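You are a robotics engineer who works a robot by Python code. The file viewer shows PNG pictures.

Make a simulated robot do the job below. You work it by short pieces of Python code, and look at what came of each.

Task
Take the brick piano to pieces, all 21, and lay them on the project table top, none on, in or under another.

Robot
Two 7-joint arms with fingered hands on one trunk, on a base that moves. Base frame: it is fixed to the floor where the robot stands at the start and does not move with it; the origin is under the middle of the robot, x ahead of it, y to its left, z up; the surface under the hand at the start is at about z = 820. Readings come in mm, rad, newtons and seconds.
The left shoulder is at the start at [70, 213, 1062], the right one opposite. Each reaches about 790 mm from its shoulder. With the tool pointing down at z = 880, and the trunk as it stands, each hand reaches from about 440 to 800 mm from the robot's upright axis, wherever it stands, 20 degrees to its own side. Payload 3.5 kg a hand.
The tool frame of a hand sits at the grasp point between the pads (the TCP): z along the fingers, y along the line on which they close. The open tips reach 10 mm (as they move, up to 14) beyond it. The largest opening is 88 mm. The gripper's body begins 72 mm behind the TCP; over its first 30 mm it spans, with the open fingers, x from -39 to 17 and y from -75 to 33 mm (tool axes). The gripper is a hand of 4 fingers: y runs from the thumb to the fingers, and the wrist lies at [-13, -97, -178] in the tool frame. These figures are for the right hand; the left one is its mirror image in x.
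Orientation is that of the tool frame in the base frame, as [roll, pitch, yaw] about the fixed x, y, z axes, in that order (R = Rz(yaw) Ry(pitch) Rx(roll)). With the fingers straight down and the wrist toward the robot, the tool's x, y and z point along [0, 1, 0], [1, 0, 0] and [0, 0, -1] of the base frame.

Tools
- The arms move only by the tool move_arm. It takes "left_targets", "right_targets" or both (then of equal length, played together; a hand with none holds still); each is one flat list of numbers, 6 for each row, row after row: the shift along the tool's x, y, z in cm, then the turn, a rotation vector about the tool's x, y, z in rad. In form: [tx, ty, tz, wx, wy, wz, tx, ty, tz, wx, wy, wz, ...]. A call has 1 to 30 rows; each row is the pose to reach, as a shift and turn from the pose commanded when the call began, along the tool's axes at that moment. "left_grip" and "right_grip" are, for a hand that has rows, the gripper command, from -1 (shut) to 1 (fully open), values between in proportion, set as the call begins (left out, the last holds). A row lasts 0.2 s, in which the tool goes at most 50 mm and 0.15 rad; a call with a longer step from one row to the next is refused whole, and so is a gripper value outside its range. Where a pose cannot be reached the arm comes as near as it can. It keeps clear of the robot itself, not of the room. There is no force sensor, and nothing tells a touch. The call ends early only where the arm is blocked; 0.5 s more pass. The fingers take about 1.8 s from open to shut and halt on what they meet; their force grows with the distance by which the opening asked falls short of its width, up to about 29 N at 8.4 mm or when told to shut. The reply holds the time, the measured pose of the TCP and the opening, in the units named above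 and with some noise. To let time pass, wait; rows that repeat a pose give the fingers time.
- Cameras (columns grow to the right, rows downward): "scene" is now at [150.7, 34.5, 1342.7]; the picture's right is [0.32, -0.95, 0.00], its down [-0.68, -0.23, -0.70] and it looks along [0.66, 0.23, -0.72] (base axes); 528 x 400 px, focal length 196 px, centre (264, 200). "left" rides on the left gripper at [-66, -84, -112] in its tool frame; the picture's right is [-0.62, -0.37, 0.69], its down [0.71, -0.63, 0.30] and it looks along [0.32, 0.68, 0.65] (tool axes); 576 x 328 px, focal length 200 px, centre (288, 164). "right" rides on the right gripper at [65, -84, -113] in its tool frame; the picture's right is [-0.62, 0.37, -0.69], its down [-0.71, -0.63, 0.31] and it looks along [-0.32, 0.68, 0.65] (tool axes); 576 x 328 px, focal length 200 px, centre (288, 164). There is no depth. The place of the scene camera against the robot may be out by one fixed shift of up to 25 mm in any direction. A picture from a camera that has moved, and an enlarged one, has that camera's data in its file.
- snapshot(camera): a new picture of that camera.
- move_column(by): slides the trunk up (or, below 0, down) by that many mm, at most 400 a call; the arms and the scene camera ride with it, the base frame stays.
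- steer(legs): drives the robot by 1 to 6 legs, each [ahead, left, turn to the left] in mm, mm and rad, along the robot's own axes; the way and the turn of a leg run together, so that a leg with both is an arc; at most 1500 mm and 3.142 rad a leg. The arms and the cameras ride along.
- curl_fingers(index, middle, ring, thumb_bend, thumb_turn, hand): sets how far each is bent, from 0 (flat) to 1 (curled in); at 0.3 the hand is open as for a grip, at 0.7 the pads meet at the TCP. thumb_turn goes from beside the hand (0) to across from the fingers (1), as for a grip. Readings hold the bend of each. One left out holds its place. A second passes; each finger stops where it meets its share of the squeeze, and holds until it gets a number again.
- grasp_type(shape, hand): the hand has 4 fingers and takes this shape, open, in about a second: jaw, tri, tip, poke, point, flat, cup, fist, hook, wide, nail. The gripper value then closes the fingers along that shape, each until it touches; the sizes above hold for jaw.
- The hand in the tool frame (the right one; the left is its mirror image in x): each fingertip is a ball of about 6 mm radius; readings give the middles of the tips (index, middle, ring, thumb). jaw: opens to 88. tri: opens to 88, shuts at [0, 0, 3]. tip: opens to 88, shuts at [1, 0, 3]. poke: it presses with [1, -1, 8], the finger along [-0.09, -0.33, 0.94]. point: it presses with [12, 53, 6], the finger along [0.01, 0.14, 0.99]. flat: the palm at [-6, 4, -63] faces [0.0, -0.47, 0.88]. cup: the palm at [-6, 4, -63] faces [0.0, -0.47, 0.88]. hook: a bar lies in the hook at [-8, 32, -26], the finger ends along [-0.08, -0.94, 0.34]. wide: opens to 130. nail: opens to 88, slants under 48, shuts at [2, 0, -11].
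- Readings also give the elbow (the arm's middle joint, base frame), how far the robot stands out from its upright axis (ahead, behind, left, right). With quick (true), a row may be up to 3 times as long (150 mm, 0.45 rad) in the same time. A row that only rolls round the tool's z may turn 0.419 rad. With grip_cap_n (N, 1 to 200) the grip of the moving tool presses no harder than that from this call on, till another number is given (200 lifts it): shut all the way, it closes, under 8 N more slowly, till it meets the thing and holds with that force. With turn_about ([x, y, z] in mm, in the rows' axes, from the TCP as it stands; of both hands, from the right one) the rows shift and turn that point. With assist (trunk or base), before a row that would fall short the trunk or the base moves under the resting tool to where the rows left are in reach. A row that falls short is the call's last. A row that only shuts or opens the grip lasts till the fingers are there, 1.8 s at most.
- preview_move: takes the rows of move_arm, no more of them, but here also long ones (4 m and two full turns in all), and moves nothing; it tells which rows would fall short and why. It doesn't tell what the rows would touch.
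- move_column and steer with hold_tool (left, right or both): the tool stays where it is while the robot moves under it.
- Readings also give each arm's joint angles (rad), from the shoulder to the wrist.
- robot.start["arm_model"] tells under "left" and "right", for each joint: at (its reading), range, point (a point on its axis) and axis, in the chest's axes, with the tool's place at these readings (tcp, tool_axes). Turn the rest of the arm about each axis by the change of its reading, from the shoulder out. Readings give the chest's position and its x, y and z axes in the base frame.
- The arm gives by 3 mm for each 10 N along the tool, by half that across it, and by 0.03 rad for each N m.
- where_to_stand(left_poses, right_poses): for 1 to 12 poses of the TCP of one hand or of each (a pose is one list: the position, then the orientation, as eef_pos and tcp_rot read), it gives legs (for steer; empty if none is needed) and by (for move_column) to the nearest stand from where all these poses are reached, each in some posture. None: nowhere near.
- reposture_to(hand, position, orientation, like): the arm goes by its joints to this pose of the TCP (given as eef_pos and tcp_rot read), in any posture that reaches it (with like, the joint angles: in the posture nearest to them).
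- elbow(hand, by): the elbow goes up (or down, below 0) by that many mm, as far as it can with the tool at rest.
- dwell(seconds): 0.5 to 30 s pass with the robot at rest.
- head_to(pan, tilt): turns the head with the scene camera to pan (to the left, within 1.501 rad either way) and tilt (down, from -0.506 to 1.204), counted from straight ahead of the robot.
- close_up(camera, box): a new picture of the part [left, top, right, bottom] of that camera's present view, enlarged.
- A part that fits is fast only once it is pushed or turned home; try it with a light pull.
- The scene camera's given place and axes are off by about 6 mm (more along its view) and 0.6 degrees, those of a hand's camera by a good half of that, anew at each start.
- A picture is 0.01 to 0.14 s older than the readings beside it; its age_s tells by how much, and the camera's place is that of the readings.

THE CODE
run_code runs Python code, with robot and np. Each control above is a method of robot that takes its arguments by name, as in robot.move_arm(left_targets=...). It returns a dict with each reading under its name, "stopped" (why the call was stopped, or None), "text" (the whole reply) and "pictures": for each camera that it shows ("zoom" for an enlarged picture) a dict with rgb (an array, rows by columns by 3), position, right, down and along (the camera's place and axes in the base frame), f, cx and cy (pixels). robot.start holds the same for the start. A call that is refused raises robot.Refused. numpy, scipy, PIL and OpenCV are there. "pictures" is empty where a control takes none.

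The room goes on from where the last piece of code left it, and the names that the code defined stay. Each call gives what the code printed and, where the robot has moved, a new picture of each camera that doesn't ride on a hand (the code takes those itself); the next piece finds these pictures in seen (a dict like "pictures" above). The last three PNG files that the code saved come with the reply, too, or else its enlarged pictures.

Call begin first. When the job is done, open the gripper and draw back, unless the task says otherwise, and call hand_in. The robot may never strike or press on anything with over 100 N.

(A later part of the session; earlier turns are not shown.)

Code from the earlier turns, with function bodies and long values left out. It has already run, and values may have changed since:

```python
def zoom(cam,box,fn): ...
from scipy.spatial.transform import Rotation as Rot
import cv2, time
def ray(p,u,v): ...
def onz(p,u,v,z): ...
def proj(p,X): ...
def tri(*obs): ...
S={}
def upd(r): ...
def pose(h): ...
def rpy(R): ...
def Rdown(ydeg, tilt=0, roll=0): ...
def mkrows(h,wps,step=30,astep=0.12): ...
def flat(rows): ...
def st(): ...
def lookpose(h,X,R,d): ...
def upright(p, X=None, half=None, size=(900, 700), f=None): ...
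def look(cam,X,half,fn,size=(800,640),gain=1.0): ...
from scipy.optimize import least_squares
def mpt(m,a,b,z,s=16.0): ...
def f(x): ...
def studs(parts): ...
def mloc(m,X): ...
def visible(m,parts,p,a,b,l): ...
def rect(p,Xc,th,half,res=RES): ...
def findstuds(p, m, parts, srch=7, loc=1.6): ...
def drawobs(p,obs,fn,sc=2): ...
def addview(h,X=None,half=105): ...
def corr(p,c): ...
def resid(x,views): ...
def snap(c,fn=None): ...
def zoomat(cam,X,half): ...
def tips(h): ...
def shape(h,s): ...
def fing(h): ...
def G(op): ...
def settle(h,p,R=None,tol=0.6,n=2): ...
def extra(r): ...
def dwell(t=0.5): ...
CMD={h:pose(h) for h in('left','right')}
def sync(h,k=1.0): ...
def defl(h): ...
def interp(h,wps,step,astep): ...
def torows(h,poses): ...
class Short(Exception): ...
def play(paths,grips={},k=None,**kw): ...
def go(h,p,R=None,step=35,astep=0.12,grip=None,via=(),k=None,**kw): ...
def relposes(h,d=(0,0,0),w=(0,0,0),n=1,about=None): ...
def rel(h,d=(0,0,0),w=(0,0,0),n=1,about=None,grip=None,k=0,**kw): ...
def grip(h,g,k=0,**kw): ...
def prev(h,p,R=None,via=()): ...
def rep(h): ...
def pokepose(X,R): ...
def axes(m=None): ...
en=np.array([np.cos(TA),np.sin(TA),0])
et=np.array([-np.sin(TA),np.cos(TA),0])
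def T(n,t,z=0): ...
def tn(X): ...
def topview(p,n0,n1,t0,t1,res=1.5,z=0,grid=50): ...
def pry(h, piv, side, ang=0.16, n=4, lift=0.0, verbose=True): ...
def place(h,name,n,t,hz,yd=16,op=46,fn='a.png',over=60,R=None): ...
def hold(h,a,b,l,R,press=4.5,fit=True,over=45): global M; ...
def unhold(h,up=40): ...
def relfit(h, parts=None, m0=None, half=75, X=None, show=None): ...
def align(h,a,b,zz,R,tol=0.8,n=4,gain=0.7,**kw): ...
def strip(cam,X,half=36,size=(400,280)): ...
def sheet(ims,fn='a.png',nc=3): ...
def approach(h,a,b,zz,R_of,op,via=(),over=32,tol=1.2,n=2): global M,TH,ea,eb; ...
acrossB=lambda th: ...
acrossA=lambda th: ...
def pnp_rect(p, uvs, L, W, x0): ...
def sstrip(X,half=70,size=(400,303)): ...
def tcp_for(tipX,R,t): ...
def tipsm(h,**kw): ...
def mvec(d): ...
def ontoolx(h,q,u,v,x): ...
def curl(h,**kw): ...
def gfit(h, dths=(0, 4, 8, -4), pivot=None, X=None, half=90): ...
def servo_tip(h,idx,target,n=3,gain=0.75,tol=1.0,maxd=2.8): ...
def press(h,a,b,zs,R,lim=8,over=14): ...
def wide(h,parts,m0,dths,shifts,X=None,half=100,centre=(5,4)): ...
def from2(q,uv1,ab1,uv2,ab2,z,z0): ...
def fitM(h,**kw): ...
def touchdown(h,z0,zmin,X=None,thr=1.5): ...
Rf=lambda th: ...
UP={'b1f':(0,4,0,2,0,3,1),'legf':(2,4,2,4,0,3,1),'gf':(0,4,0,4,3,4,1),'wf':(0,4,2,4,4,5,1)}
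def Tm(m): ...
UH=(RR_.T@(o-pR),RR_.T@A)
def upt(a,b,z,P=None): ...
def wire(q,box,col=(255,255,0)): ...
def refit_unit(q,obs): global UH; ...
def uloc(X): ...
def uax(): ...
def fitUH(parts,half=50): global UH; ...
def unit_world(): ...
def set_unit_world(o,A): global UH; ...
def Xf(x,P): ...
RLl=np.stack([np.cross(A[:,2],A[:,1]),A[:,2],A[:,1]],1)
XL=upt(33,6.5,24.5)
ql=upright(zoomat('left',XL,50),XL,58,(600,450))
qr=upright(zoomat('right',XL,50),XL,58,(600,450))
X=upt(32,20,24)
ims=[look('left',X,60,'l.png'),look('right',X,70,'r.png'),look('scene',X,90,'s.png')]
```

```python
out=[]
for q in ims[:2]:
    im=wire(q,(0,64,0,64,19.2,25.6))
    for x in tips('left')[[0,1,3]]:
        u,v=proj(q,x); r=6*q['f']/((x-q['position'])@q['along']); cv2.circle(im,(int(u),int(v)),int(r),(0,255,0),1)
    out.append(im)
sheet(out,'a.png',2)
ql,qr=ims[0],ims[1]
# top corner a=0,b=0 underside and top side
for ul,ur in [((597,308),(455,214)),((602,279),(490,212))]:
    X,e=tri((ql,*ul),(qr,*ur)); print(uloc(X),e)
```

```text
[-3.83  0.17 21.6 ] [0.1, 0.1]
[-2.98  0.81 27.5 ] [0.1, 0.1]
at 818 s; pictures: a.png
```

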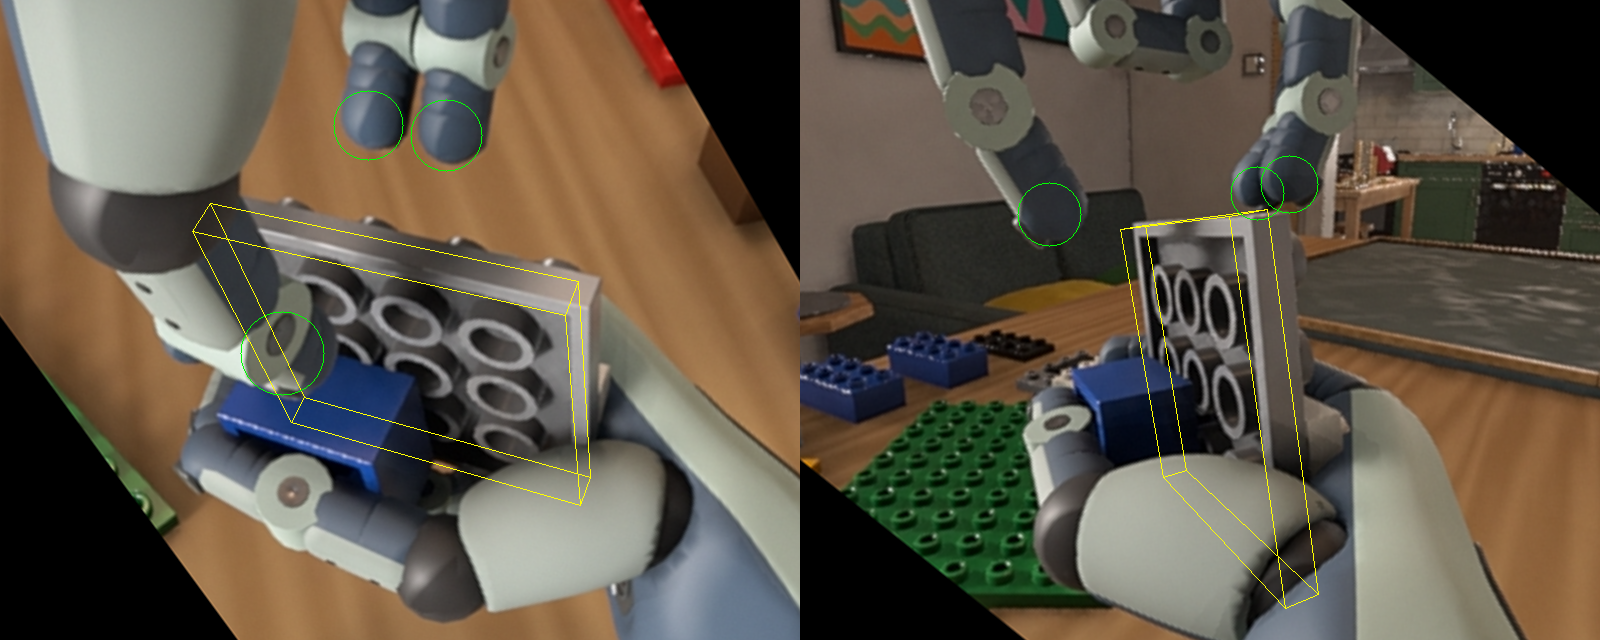

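```python
o,A=unit_world(); set_unit_world(o+A@np.array([-3.4,0.5,2.2]),A)
go('left',upt(31.5,12.5,25.5),RLl,via=[(upt(31.5,-7,25.5),RLl)],step=8,k=0)
rep('left');rep('right'); print(np.round([uloc(x) for x in tips('left')],1))
def two(X,hl=55,hr=65,fn='a.png',cams=('left','right'),g=1.2):
    qs=[look(c,X,hl if c=='left' else hr,'tmp.png',gain=g) for c in cams]
    import os; os.remove('tmp.png')
    sheet([(255*(q['rgb']/255.)**(1/g)).astype('uint8') for q in qs],fn,len(qs)); return qs
qs=two(upt(32,20,24))
```

```text
left defl [1.38 0.42 0.97] rot(mrad) [ 2. -3.  3.] open 33.7 tips [[-6.9, 23.0, 3.0], [7.3, 22.9, 3.7], [20.6, -5.5, -46.4], [0.4, -24.0, 1.8]]
right defl [ 1.42 -1.57  0.7 ] rot(mrad) [0. 1. 0.] open 18.2 tips [[7.9, 20.8, 3.2], [-6.3, 7.2, -1.9], [-21.3, -2.5, -55.5], [0.8, -3.6, -1.7]]
[[ 25.4  14.3  49.6]
 [ 39.6  15.   49.5]
 [ 52.7 -35.1  20.9]
 [ 32.6  13.3   2.6]]
at 819 s; pictures: scene, a.png
```

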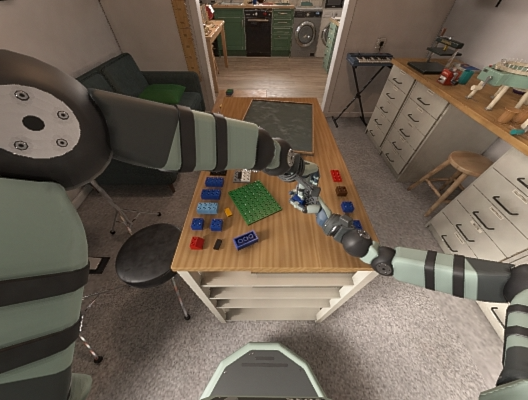

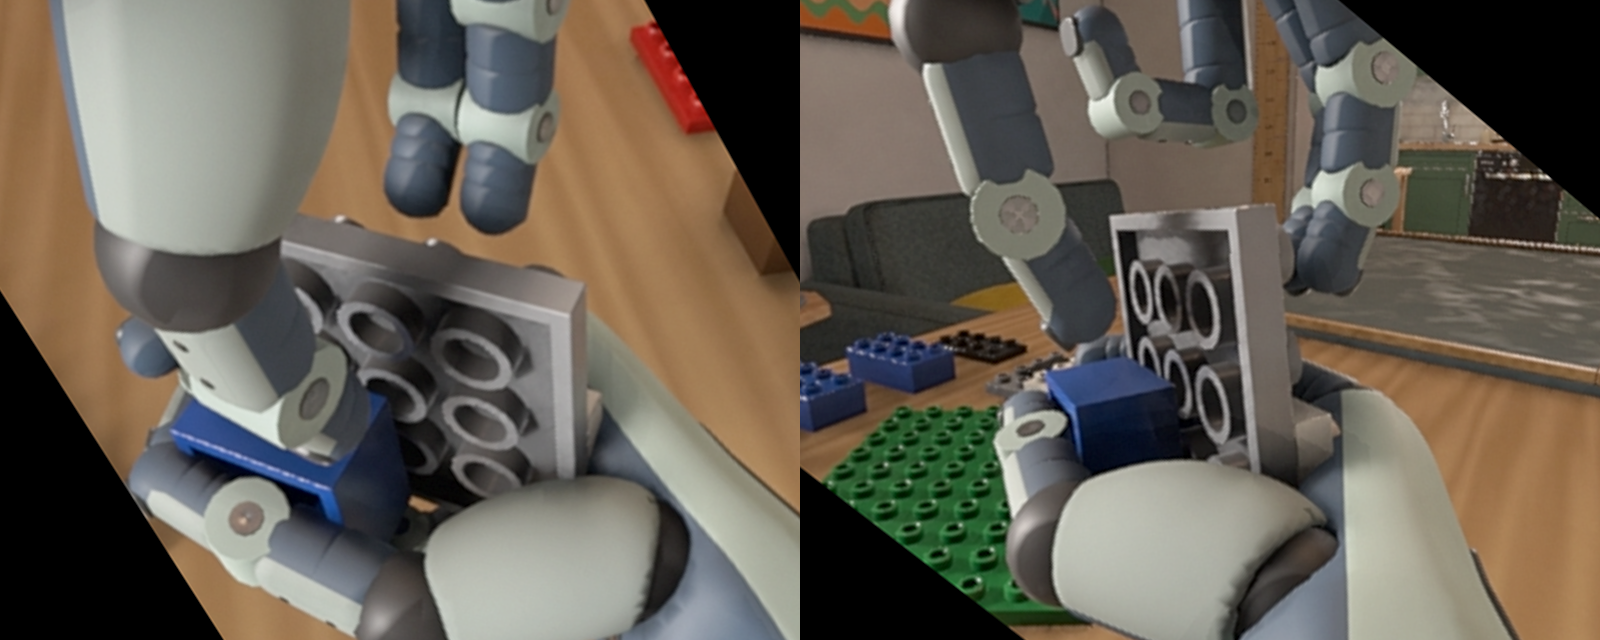

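```python
grip('left',-1,grip_cap_n=18); dwell(1.0)
rep('left');rep('right'); print(np.round([uloc(x) for x in tips('left')],1))
qs=two(upt(32,20,24))
```

```text
left defl [ 0.28 -0.28 -1.23] rot(mrad) [ 4. -1.  4.] open 4.1 tips [[-7.8, 5.7, 3.5], [5.8, 6.4, 2.5], [20.5, -5.6, -53.1], [-0.1, -10.1, 2.8]]
right defl [ 0.42 -1.27  1.8 ] rot(mrad) [-3. -4.  0.] open 18.3 tips [[6.9, 21.3, 3.7], [-6.9, 6.3, -1.7], [-21.3, -2.5, -55.5], [0.8, -3.6, -1.7]]
[[ 24.   18.6  32.4]
 [ 37.6  17.5  33.1]
 [ 51.9 -38.2  21.3]
 [ 31.7  17.8  16.6]]
at 822 s; pictures: scene, a.png
```

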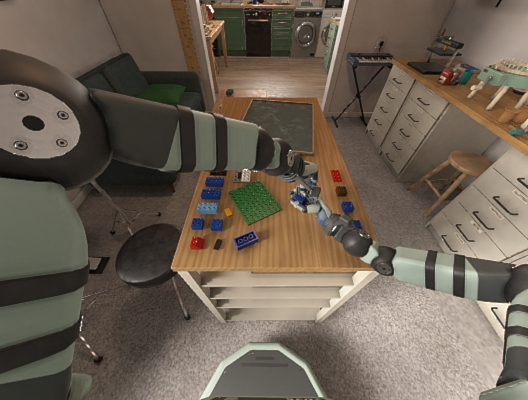

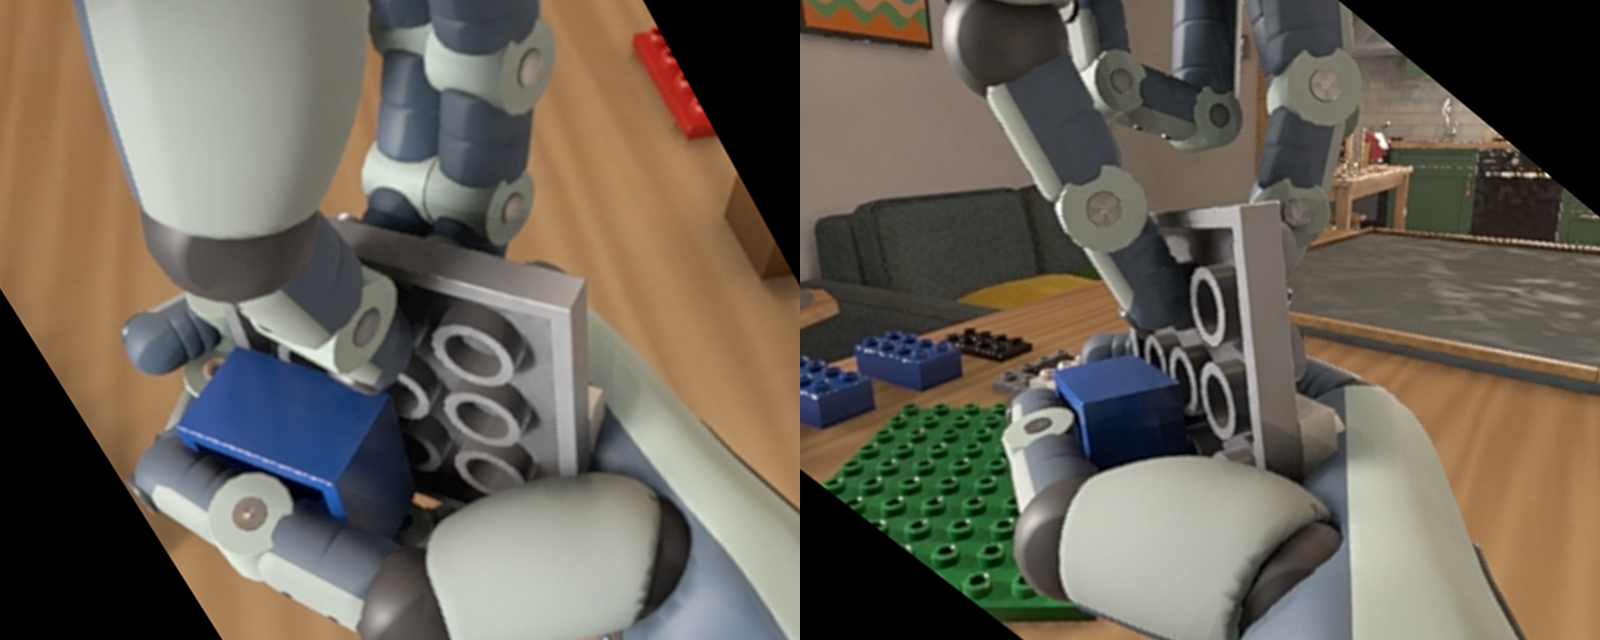

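```python
o,A=unit_world(); p,R_=pose('left'); UL=(R_.T@(o-p),R_.T@A)
def lpt(a,b,z):
    p,R_=pose('left'); return p+R_@(UL[0]+UL[1]@np.array([a,b,z]))
def lloc(X):
    p,R_=pose('left'); return UL[1].T@(R_.T@(X-p)-UL[0])
def lax(): return pose('left')[1]@UL[1]
grip('right',G(30)); rep('right'); rep('left')
grip('right',G(55)); rep('right'); rep('left')
grip('right',G(80)); rep('right'); rep('left')
qs=two(lpt(32,30,24),60,75)
```

```text
right defl [-0.48 -0.47  0.9 ] rot(mrad) [ 1. -1.  3.] open 30.4 tips [[7.1, 27.5, 2.7], [-6.4, 12.6, -0.7], [-21.3, -2.5, -55.5], [1.7, -8.7, -0.7]]
left defl [-0.82  0.22  1.27] rot(mrad) [ 3. -0.  1.] open 3.8 tips [[-7.2, 5.9, 2.8], [6.1, 5.3, 3.4], [21.9, -3.6, -54.5], [-0.8, -11.3, 2.2]]
right defl [-0.58 -0.17  1.1 ] rot(mrad) [ 2. -2.  4.] open 56.1 tips [[7.0, 36.8, 3.4], [-7.2, 33.0, 3.1], [-20.5, -6.0, -46.8], [-0.2, -35.4, 2.2]]
left defl [-0.72  0.22  1.47] rot(mrad) [-2. -1. -2.] open 4.0 tips [[-7.4, 6.1, 4.3], [11.5, 5.0, 3.2], [21.9, -3.6, -54.5], [-0.8, -11.3, 2.2]]
right defl [-0.68 -0.37  1.1 ] rot(mrad) [ 1. -3.  1.] open 79.6 tips [[6.8, 46.7, 3.0], [-7.0, 44.4, 3.3], [-20.5, -6.0, -46.8], [-0.4, -46.5, 1.1]]
left defl [-0.62  0.12  1.47] rot(mrad) [-1. -1.  2.] open 4.7 tips [[-8.4, 6.1, 2.7], [12.5, 4.7, 3.4], [21.9, -3.6, -54.5], [0.8, -11.5, 2.2]]
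at 826 s; pictures: scene, a.png
```

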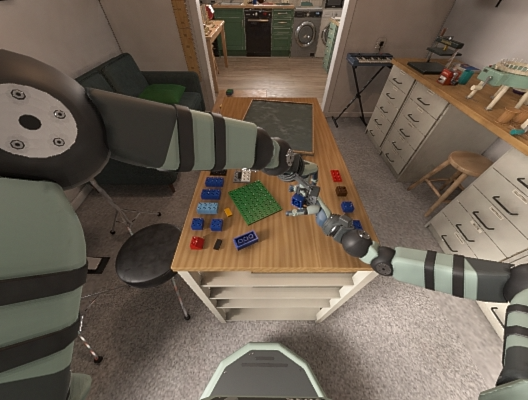

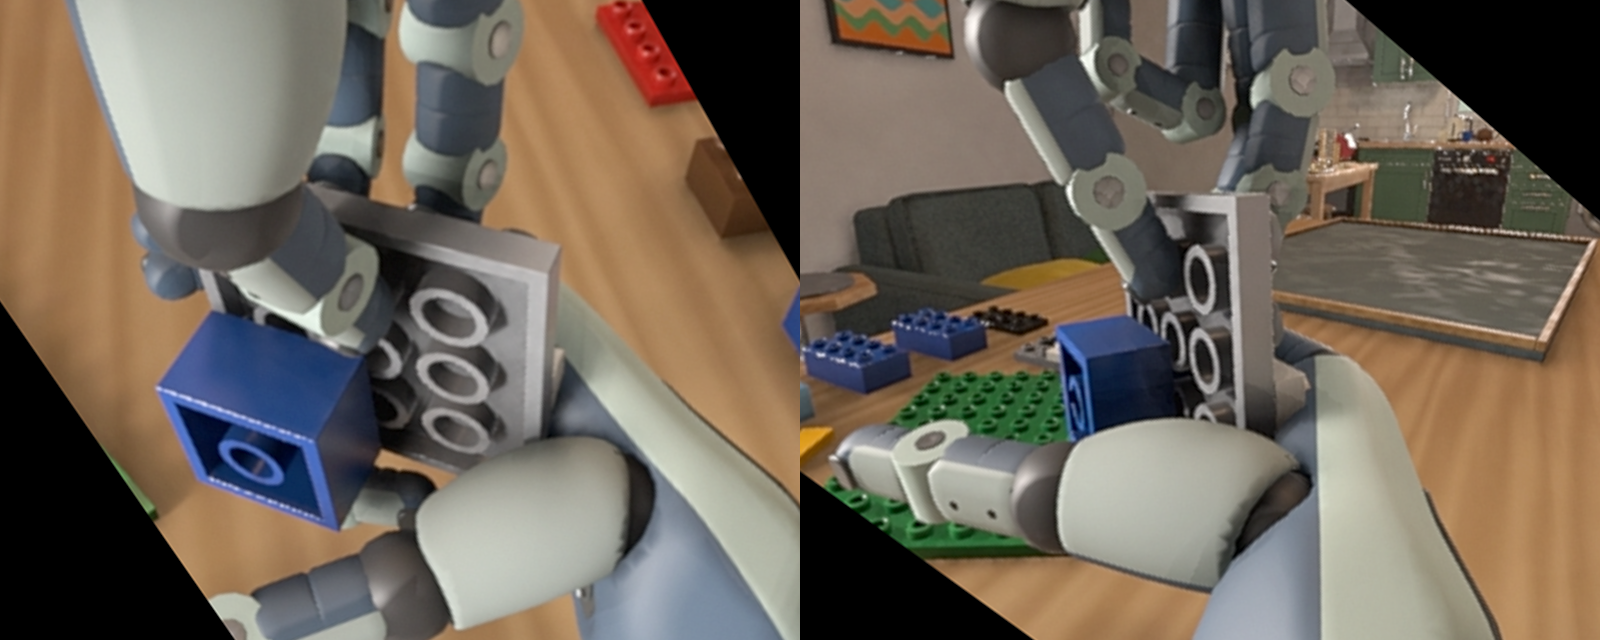

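```python
print(np.round([lloc(x) for x in tips('right')],1))
A=lax(); print(A)
grip('right',1)
print(np.round([lloc(x) for x in tips('right')],1))
rel('right',A@np.array([-10,2,3.]),n=2); rep('left')
qs=two(lpt(32,40,24),70,75)
```

```text
[[ 94.1  38.1  37.6]
 [ 95.7  51.6  34.2]
 [ 31.2  74.7  11.1]
 [ 50.7  45.9 -44.8]]
[[ 0.36  0.05  0.93]
 [ 0.92 -0.18 -0.35]
 [-0.15 -0.98  0.11]]
[[ 94.4  38.6  38.5]
 [ 98.3  51.4  38.8]
 [ 31.2  74.8  10.8]
 [ 48.9  45.3 -48.5]]
left defl [0.38 0.22 0.97] rot(mrad) [-3. -2.  2.] open 4.1 tips [[-8.4, 6.1, 2.7], [8.4, 5.1, 3.1], [21.9, -3.6, -54.5], [2.4, -9.7, 1.3]]
at 827 s; pictures: scene, a.png
```

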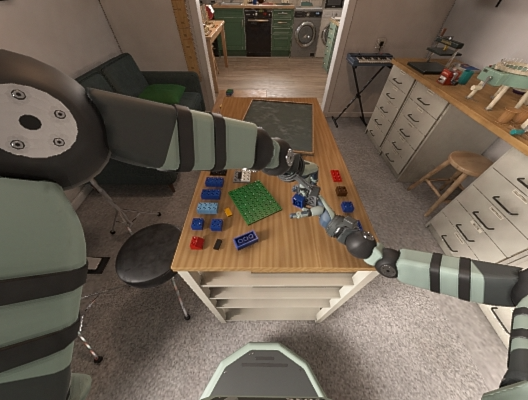

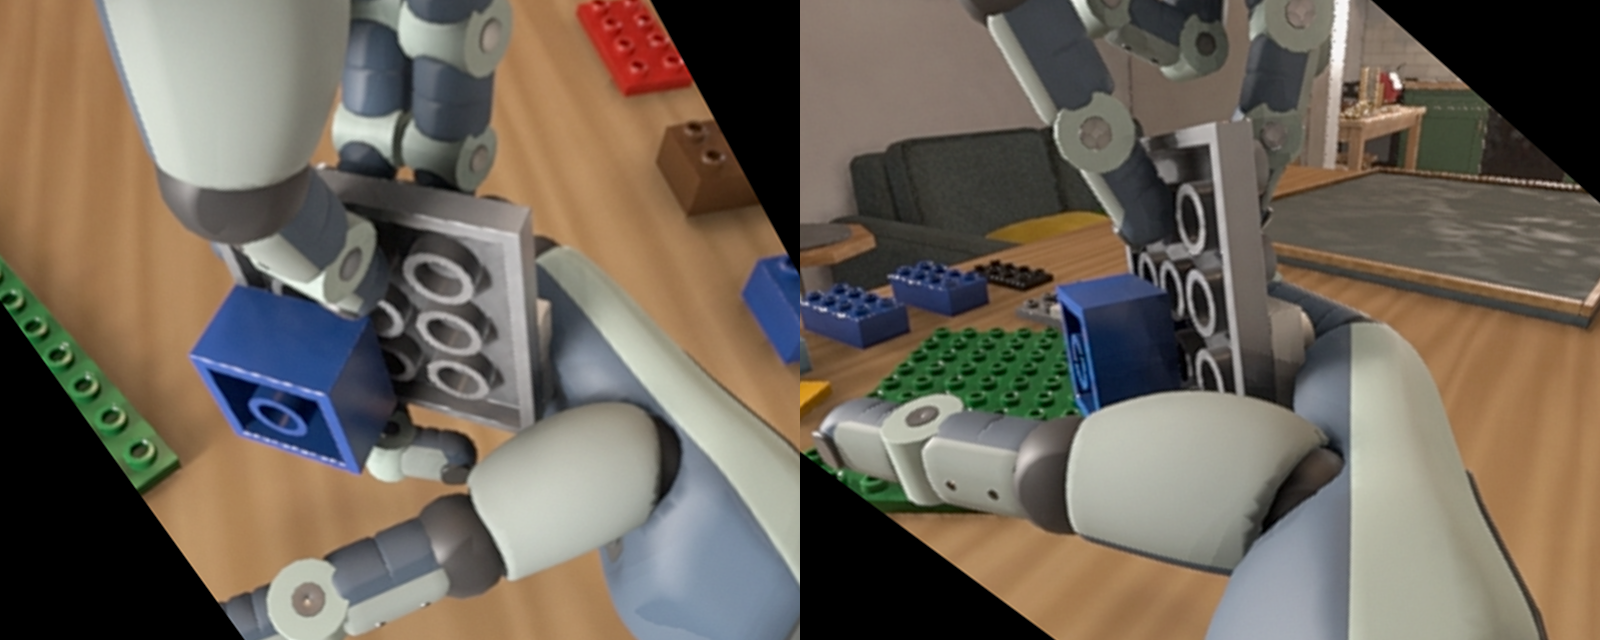

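```python
rel('right',A@np.array([-14,2,8.]),n=3); rep('left')
qs=two(lpt(32,40,24),70,75)
```

```text
left defl [0.48 0.62 0.87] rot(mrad) [-3. -2.  2.] open 4.8 tips [[-6.7, 5.2, 3.1], [8.4, 5.1, 3.1], [21.9, -3.6, -54.5], [1.2, -11.4, 2.4]]
at 828 s; pictures: scene, a.png
```

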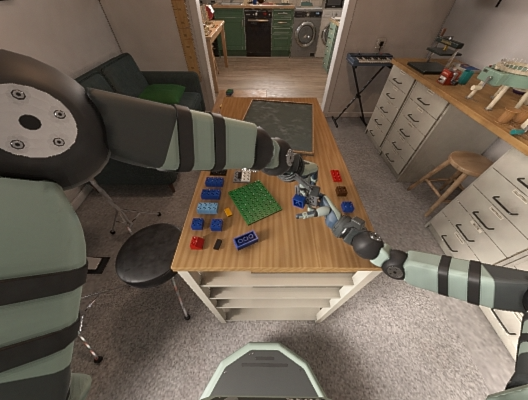

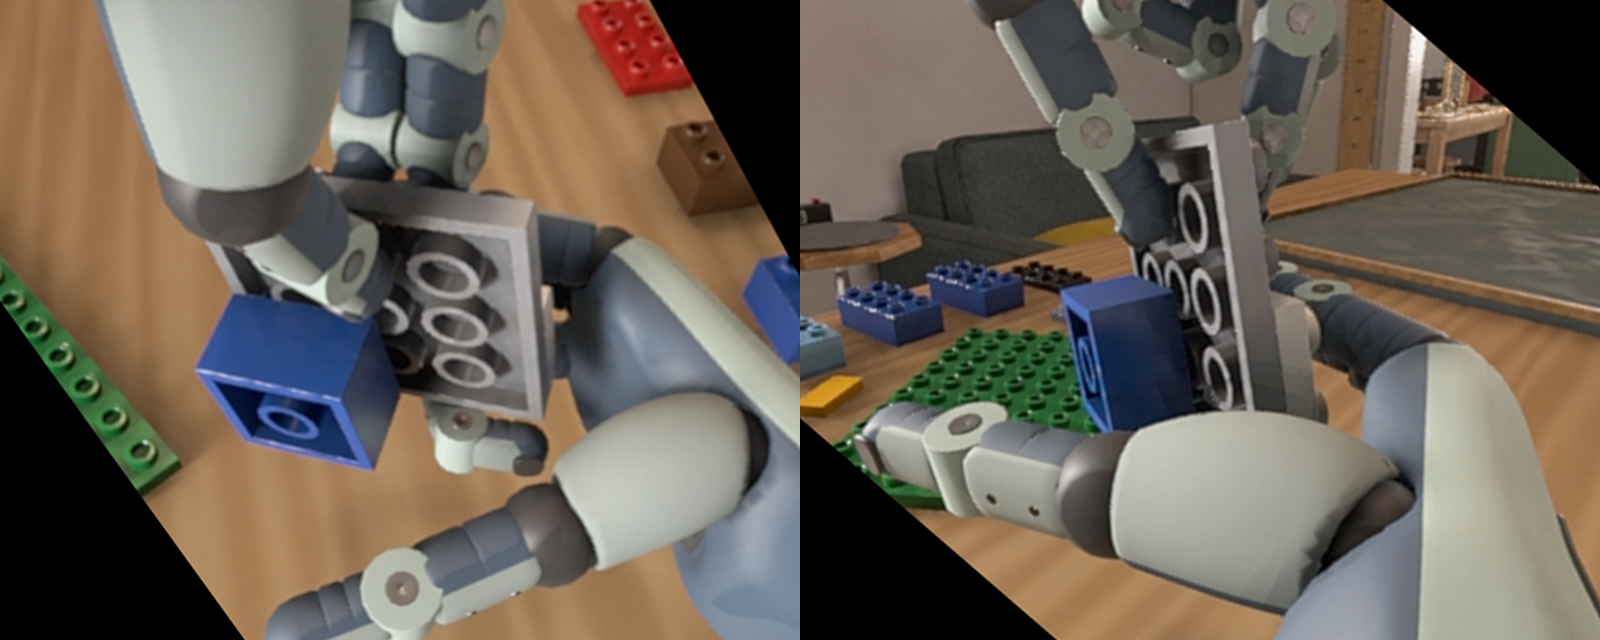

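```python
rel('right',A@np.array([-25,2,10.]),n=3); rel('right',A@np.array([-60,-5,3.]),n=3,k=0.7); rep('left')
print(tn(CMD['right'][0]),tn(CMD['left'][0]))
qs=two(lpt(32,35,24),60,60)
```

```text
left defl [0.38 0.22 0.67] rot(mrad) [-3. -2.  2.] open 4.8 tips [[-6.7, 5.2, 3.1], [8.4, 5.1, 3.1], [21.9, -3.6, -54.5], [1.2, -11.4, 2.4]]
[ 521.46 -128.83  105.79] [568.63 -72.99 126.73]
at 830 s; pictures: scene, a.png
```

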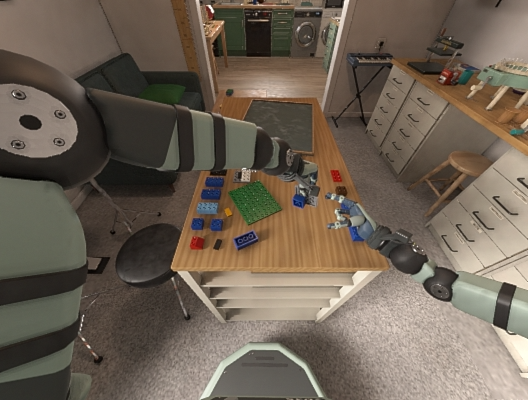

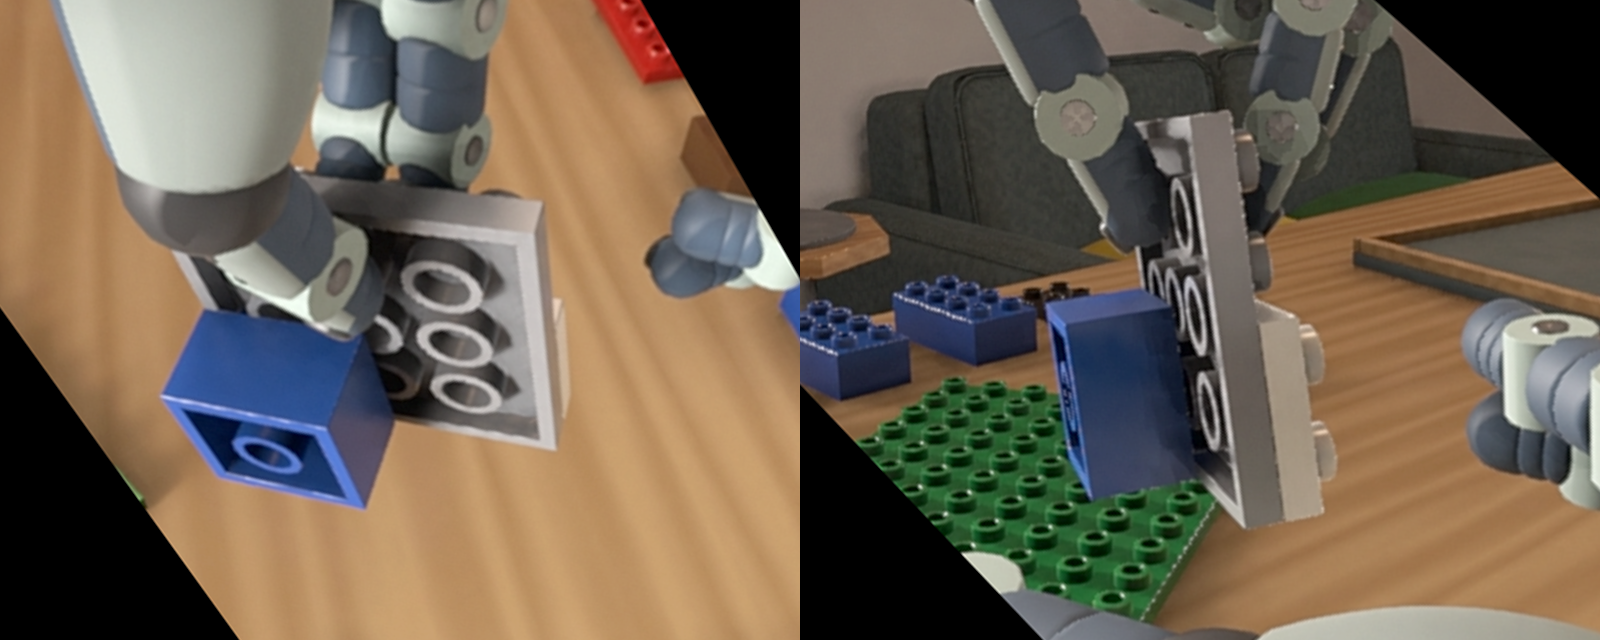

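```python
def fitcorn(obs,o,A):
    c=np.mean([p for q,p,uv in obs],0)
    def mk(x):
        Q=Rot.from_rotvec(x[3:]).as_matrix(); A2=Q@A; return o+A@c+x[:3]-A2@c,A2
    def f(x):
        o2,A2=mk(x); return np.concatenate([proj(q,o2+A2@np.array(p))-uv for q,p,uv in obs])
    s=least_squares(f,np.zeros(6),loss='soft_l1'); print('res',np.round(s.fun,1)); return mk(s.x)
ql,qr=qs
obs=[(ql,(0,0,19.2),(536,231)),(ql,(0,0,25.6),(544,202)),(ql,(0,64,19.2),(556,449)),(ql,(32,32,0),(325,428)),(ql,(64,32,0),(164,396)),(ql,(32,64,0),(366,507)),(ql,(64,64,0),(219,483)),
(qr,(0,0,19.2),(395,115)),(qr,(0,0,25.6),(430,112)),(qr,(0,64,19.2),(447,527)),(qr,(0,64,32),(521,515)),(qr,(0,32,32),(498,318)),(qr,(32,32,0),(265,325)),(qr,(64,32,0),(247,303)),(qr,(32,64,0),(293,497))]
o,A=fitcorn(obs,lpt(0,0,0),lax()); p,R_=pose('left'); UL=(R_.T@(o-p),R_.T@A); print(A, np.linalg.det(A)); print(UL)
print(np.round([lloc(x) for x in tips('left')],1))
print(S['left_joints'] if 'left_joints' in S else [k for k in S if 'joint' in k])
```

```text
res [ -0.4 -10.1   0.9 -16.1   1.8  -4.1   2.5  -5.6 -10.7  -3.3   1.4  -0.2  -4.8  -6.1  -6.5   4.4  -0.1   1.6  -2.5   4.6   1.    0.1  -1.   -1.3  -1.    0.4
  -5.2   1.8  -1.5   5.9]
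[[ 0.25  0.06  0.97]
 [ 0.96 -0.17 -0.23]
 [-0.15 -0.98  0.1 ]] -1.0000000000000022
(array([-29.33, -22.33, -13.91]), array([[ 0.99,  0.01,  0.12],
       [-0.12,  0.01,  0.99],
       [-0.01,  1.  , -0.01]]))
[[ 19.1  17.4  29.8]
 [ 34.1  17.5  31.5]
 [ 48.9 -40.1  25.1]
 [ 28.9  16.6  14.3]]
['left_joint angles', 'right_joint angles', "right joints allow a turn about the tool's z of", "left joints allow a turn about the tool's z of"]
at 830 s; pictures: none, as the robot has not moved
```

```python
def fitcorn2(obs,o,A,qref,w=1.0):
    c=np.mean([p for q,p,uv in obs],0)
    def mk(x):
        Q=Rot.from_rotvec(x[3:6]).as_matrix(); A2=Q@A; return o+A@c+x[:3]-A2@c,A2
    def f(x):
        o2,A2=mk(x); return np.r_[np.concatenate([proj(q,o2+A2@np.array(p)+(0 if q is qref else x[6:9]))-uv for q,p,uv in obs]),x[6:9]*w]
    s=least_squares(f,np.zeros(9),loss='soft_l1'); print('res',np.round(s.fun,1)); return mk(s.x)+(s.x[6:9],)
def wire2(q,o,A,boxes,col=(255,255,0),off=0):
    im=q['rgb'].copy()
    for a0,a1,b0,b1,z0,z1 in boxes:
        P_=[proj(q,o+off+A@np.array([a,b,z])) for a in(a0,a1) for b in(b0,b1) for z in(z0,z1)]
        for i in range(8):
            for j in (1,2,4):
                if not i&j: cv2.line(im,tuple(int(x) for x in P_[i]),tuple(int(x) for x in P_[i|j]),col,1)
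    return im
BX=[(0,64,0,64,19.2,25.6),(0,64,32,64,25.6,32),(32,64,32,64,0,19.2)]
o,A,off=fitcorn2(obs,o,A,ql,0.5); print(A,off)
sheet([wire2(ql,o,A,BX),wire2(qr,o,A,BX,off=off)],'a.png',2)
```

```text
res [-1.4  1.8  0.  -3.3 -0.1  1.3  5.7 -1.3 -3.3  0.2  2.9  2.5  0.  -4.2 -4.2  3.   2.2  0.5 -2.3  2.2  1.1 -1.6  0.2 -2.7  1.6 -2.3 -1.7 -0.9  0.1  2.7 -0.4
  0.4  2. ]
[[ 0.25  0.06  0.97]
 [ 0.96 -0.17 -0.24]
 [-0.15 -0.98  0.1 ]] [-0.84  0.8   3.96]
at 830 s; pictures: a.png
```

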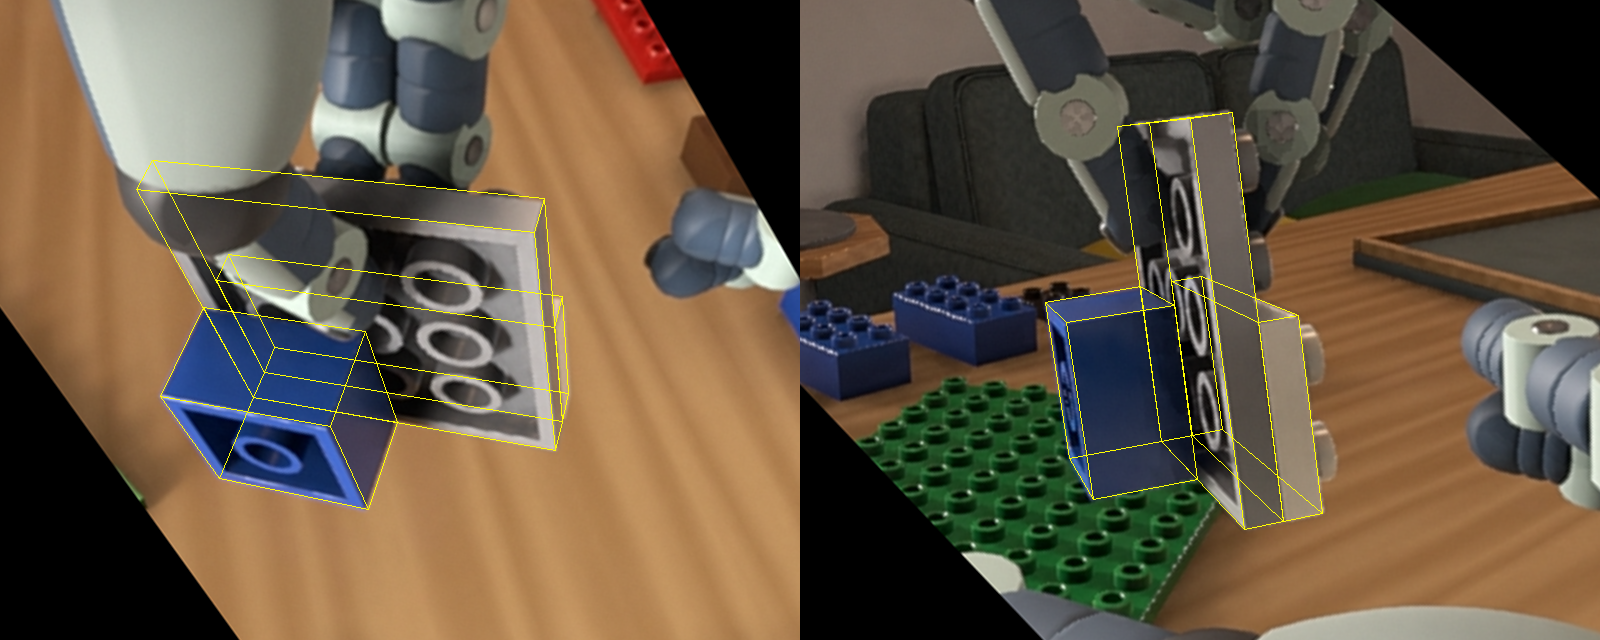

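```python
p,R_=pose('left'); UL=(R_.T@(o-p),R_.T@A)
Ad=np.stack([en,[0,0,-1.],-et],1); RLd=Ad@UL[1].T
cen=T(590,-30,100)  # where unit point (32,48,26) shall be
pL=cen-RLd@(UL[0]+UL[1]@np.array([32,48,26.]))
print(tn(pL),RLd)
RR=Rdown(16,0,84)
prev('left',pL,RLd); prev('right',cen-et*75+[0,0,8],RR); prev('right',cen,RR,via=[(cen-et*75+[0,0,8],RR)])
```

```text
[583.78 -28.26 137.6 ] [[ 0.99  0.17 -0.01]
 [ 0.17 -0.99  0.  ]
 [-0.01 -0.01 -1.  ]]
every row is in reach
every row is in reach
every row is in reach
at 830 s; pictures: scene
```

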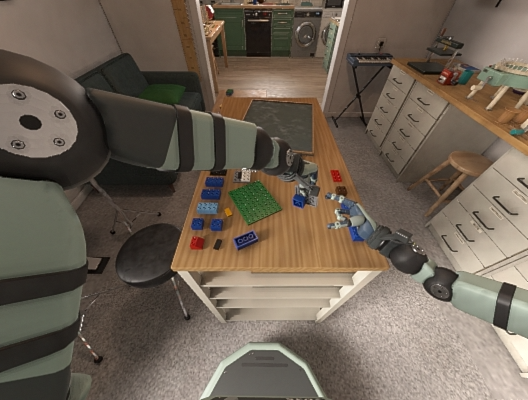

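```python
go('left',pL,RLd,step=12,astep=0.06); rep('left')
go('right',cen-et*70+[0,0,8],RR); rep('right')
qs=two(lpt(32,40,24),60,60)
sheet([wire2(q,lpt(0,0,0),lax(),BX) for q in qs],'a.png',2)
```

```text
left defl [0.07 0.47 0.27] rot(mrad) [ 0.  0. -0.] open 3.6 tips [[-7.7, 6.1, 3.3], [9.1, 4.8, 2.4], [21.9, -3.6, -54.5], [1.3, -11.2, 2.7]]
right defl [ 0.39  0.33 -0.36] rot(mrad) [2. 0. 0.] open 82.1 tips [[6.5, 47.8, 2.6], [-6.7, 49.8, 3.4], [-20.5, -6.0, -46.8], [0.6, -51.8, 0.7]]
at 836 s; pictures: scene, a.png
```

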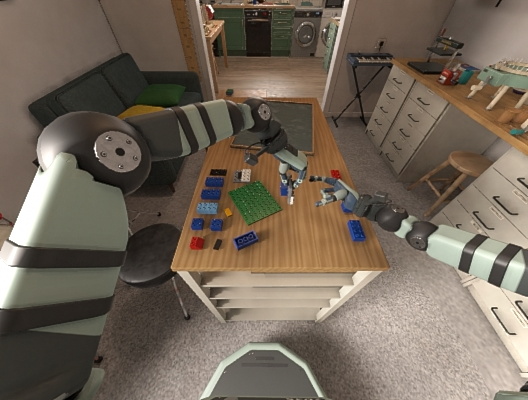

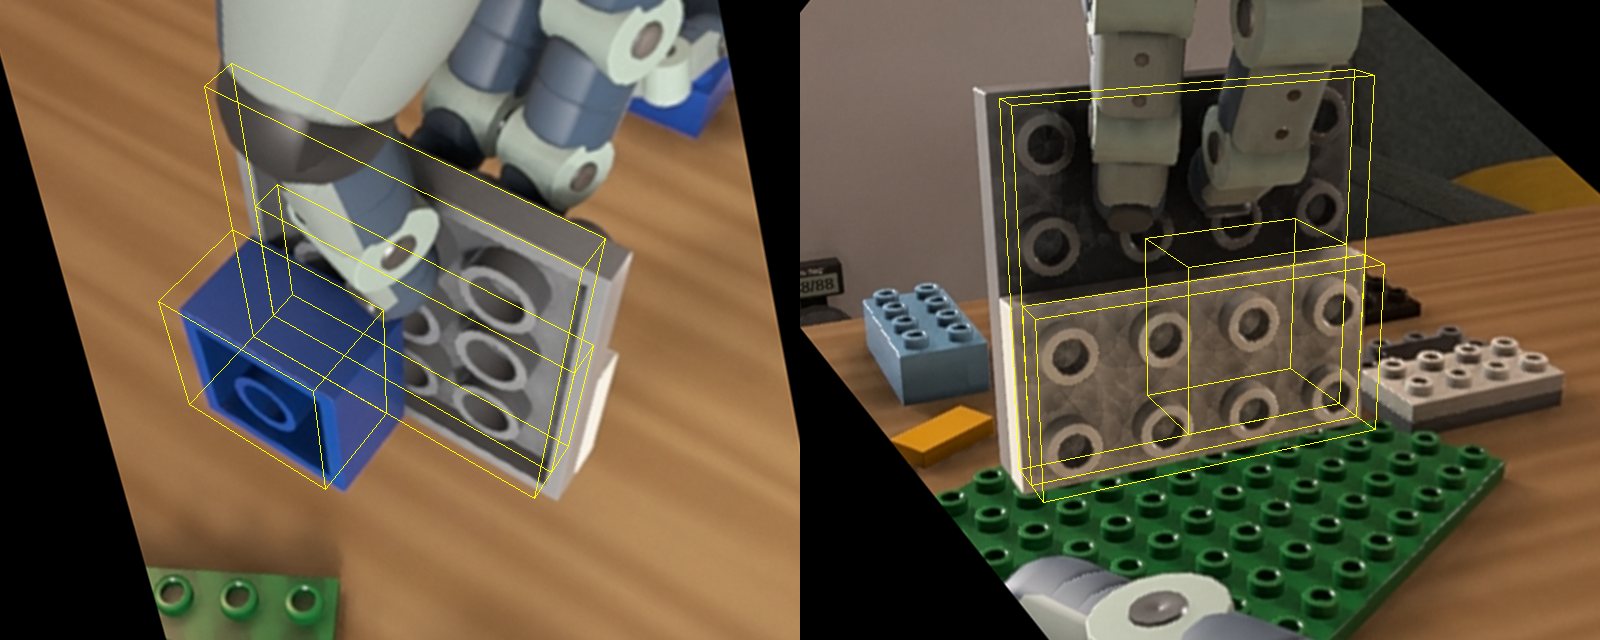

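```python
ql,qr=qs
obs=[(ql,(0,0,19.2),(611,283)),(ql,(0,0,25.6),(633,253)),(ql,(0,64,19.2),(559,500)),(ql,(32,32,0),(339,405)),(ql,(64,32,0),(180,312)),(ql,(32,64,0),(343,491)),(ql,(64,64,0),(208,405)),
(qr,(0,0,19.2),(173,88)),(qr,(0,0,25.6),(187,93)),(qr,(0,64,19.2),(199,457)),(qr,(0,64,32),(225,493)),(qr,(0,32,32),(211,309)),(qr,(64,32,32),(564,256)),(qr,(64,64,32),(559,420))]
o,A,off=fitcorn2(obs,lpt(0,0,0),lax(),ql,0.5); print(A,off)
p,R_=pose('left'); UL=(R_.T@(o-p),R_.T@A)
set_unit_world(o+off,A); fitUH(UP); o2,A2=unit_world(); print(A2, o2+A2@[32,48,26]-(o+A@[32,48,26]))
sheet([wire2(ql,o,A,BX),wire2(qr,o2,A2,BX)],'a.png',2)
print(np.round([lloc(x) for x in tips('left')],1))
```

```text
res [-0.4  0.5  0.1 -2.  -0.6  1.4 -1.3 -3.1 -0.1 -1.6  6.2  2.7  3.3  4.3  0.3  0.  -2.   0.7  2.2  5.8 -0.6  0.4  0.6 -1.7 -0.1 -3.9 -0.1 -0.1  0.   1.5  0.7]
[[ 0.96  0.01  0.28]
 [ 0.28 -0.03 -0.96]
 [ 0.   -1.    0.03]] [0.04 2.99 1.36]
studs 14 res 0.08
[[ 0.96  0.01  0.27]
 [ 0.27 -0.01 -0.96]
 [ 0.01 -1.    0.01]] [-0.08 -0.1   2.15]
[[ 21.4  14.1  29.2]
 [ 38.3  13.4  29.8]
 [ 52.6 -43.6  25.1]
 [ 32.4  13.   13. ]]
at 836 s; pictures: a.png
```

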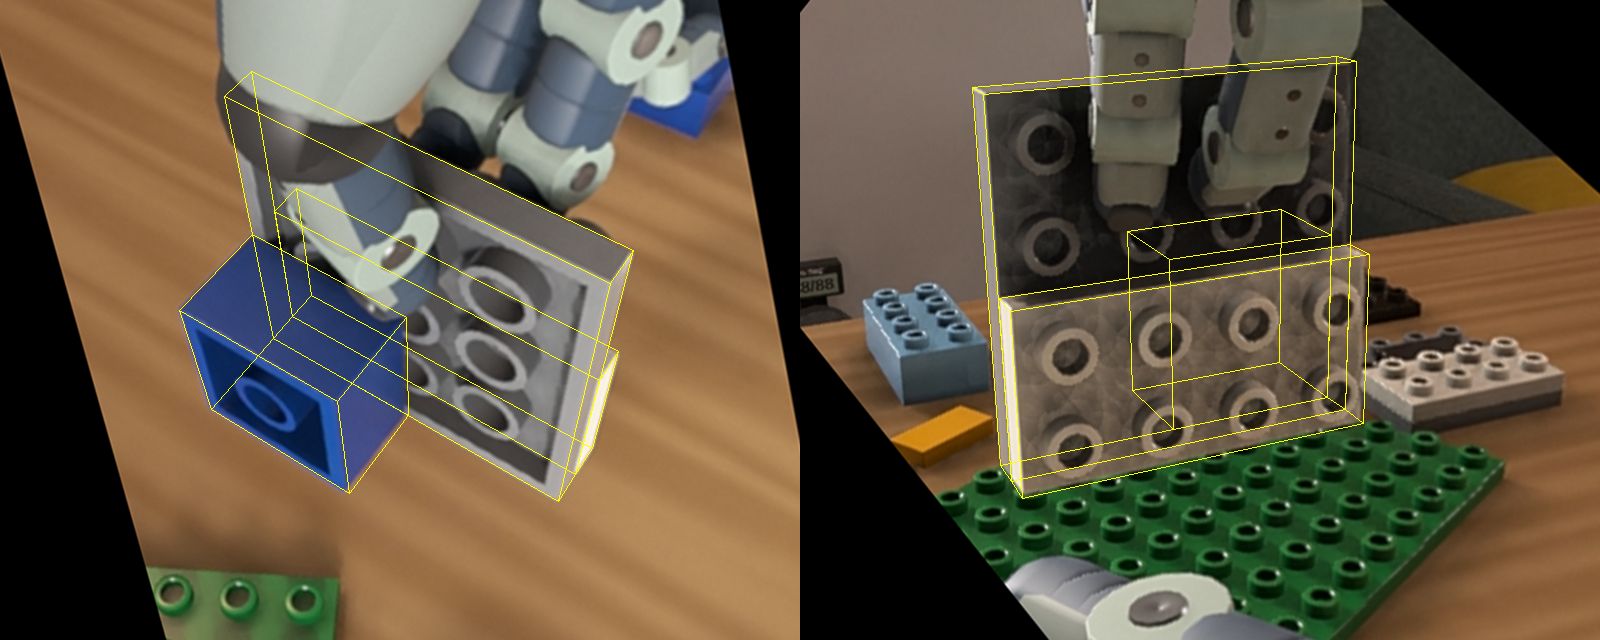

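```python
Rr=np.stack([-A2[:,1],A2[:,0],-A2[:,2]],1); Rr=Rr@Rot.from_euler('y',np.radians(-5)).as_matrix(); print(np.linalg.det(Rr),Rr,RR)
Xr=o2+A2@np.array([32.5,47,27.0])
go('right',Xr,Rr,via=[(Xr+A2[:,2]*25,Rr)],step=15,k=0)
set_unit_world(o2,A2); fitUH(UP); o2,A2=unit_world()
print(np.round([uloc(x) for x in tips('right')],1)); rep('right')
qs=two(upt(32,40,24),60,55)
```

```text
1.0000000000000022 [[-0.03  0.96 -0.27]
 [ 0.09  0.27  0.96]
 [ 1.    0.01 -0.1 ]] [[-0.03  0.96 -0.27]
 [ 0.1   0.28  0.96]
 [ 0.99  0.   -0.1 ]]
studs 9 res 0.02
[[ 80.4  39.7  29.4]
 [ 82.6  52.9  29.8]
 [ 24.6  63.7  78.2]
 [-19.1  47.3  27. ]]
right defl [-0.08 -1.25  0.56] rot(mrad) [ 0.  7. -1.] open 82.1 tips [[6.5, 47.8, 2.6], [-6.7, 49.8, 3.4], [-20.5, -6.0, -46.8], [0.6, -51.8, 0.7]]
at 837 s; pictures: scene, a.png
```

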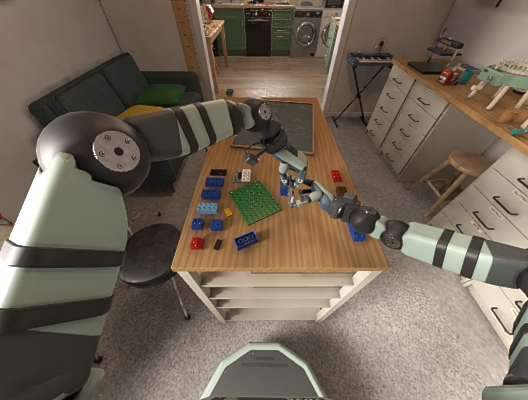

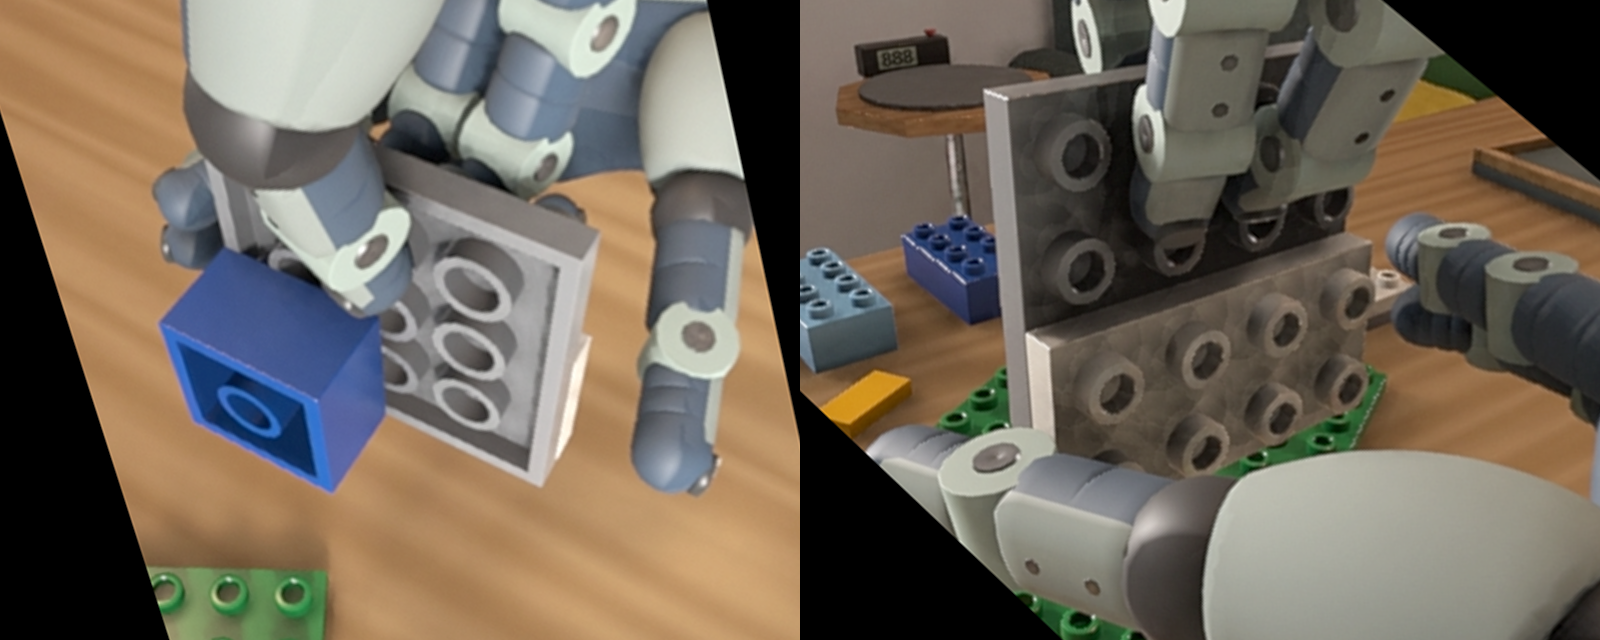

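```python
ql,qr=qs
out=[wire2(ql,lpt(0,0,0),lax(),BX),wire2(qr,o2,A2,BX)]
for im,q in zip(out,qs):
    for x in tips('right')[[0,1,3]]:
        u,v=proj(q,x); r=6*q['f']/((x-q['position'])@q['along']); cv2.circle(im,(int(u),int(v)),int(r),(0,255,0),1)
sheet(out,'a.png',2)
print(np.round([lloc(x) for x in tips('right')],1)); print(A2,lax())
```

```text
[[ 80.   38.2  25.8]
 [ 82.   51.4  25.9]
 [ 25.7  61.9  76.4]
 [-19.6  43.8  27.2]]
[[ 0.95 -0.01  0.31]
 [ 0.31 -0.02 -0.95]
 [-0.02 -1.    0.01]] [[ 0.96  0.01  0.28]
 [ 0.28 -0.03 -0.96]
 [ 0.   -1.    0.03]]
at 837 s; pictures: a.png
```

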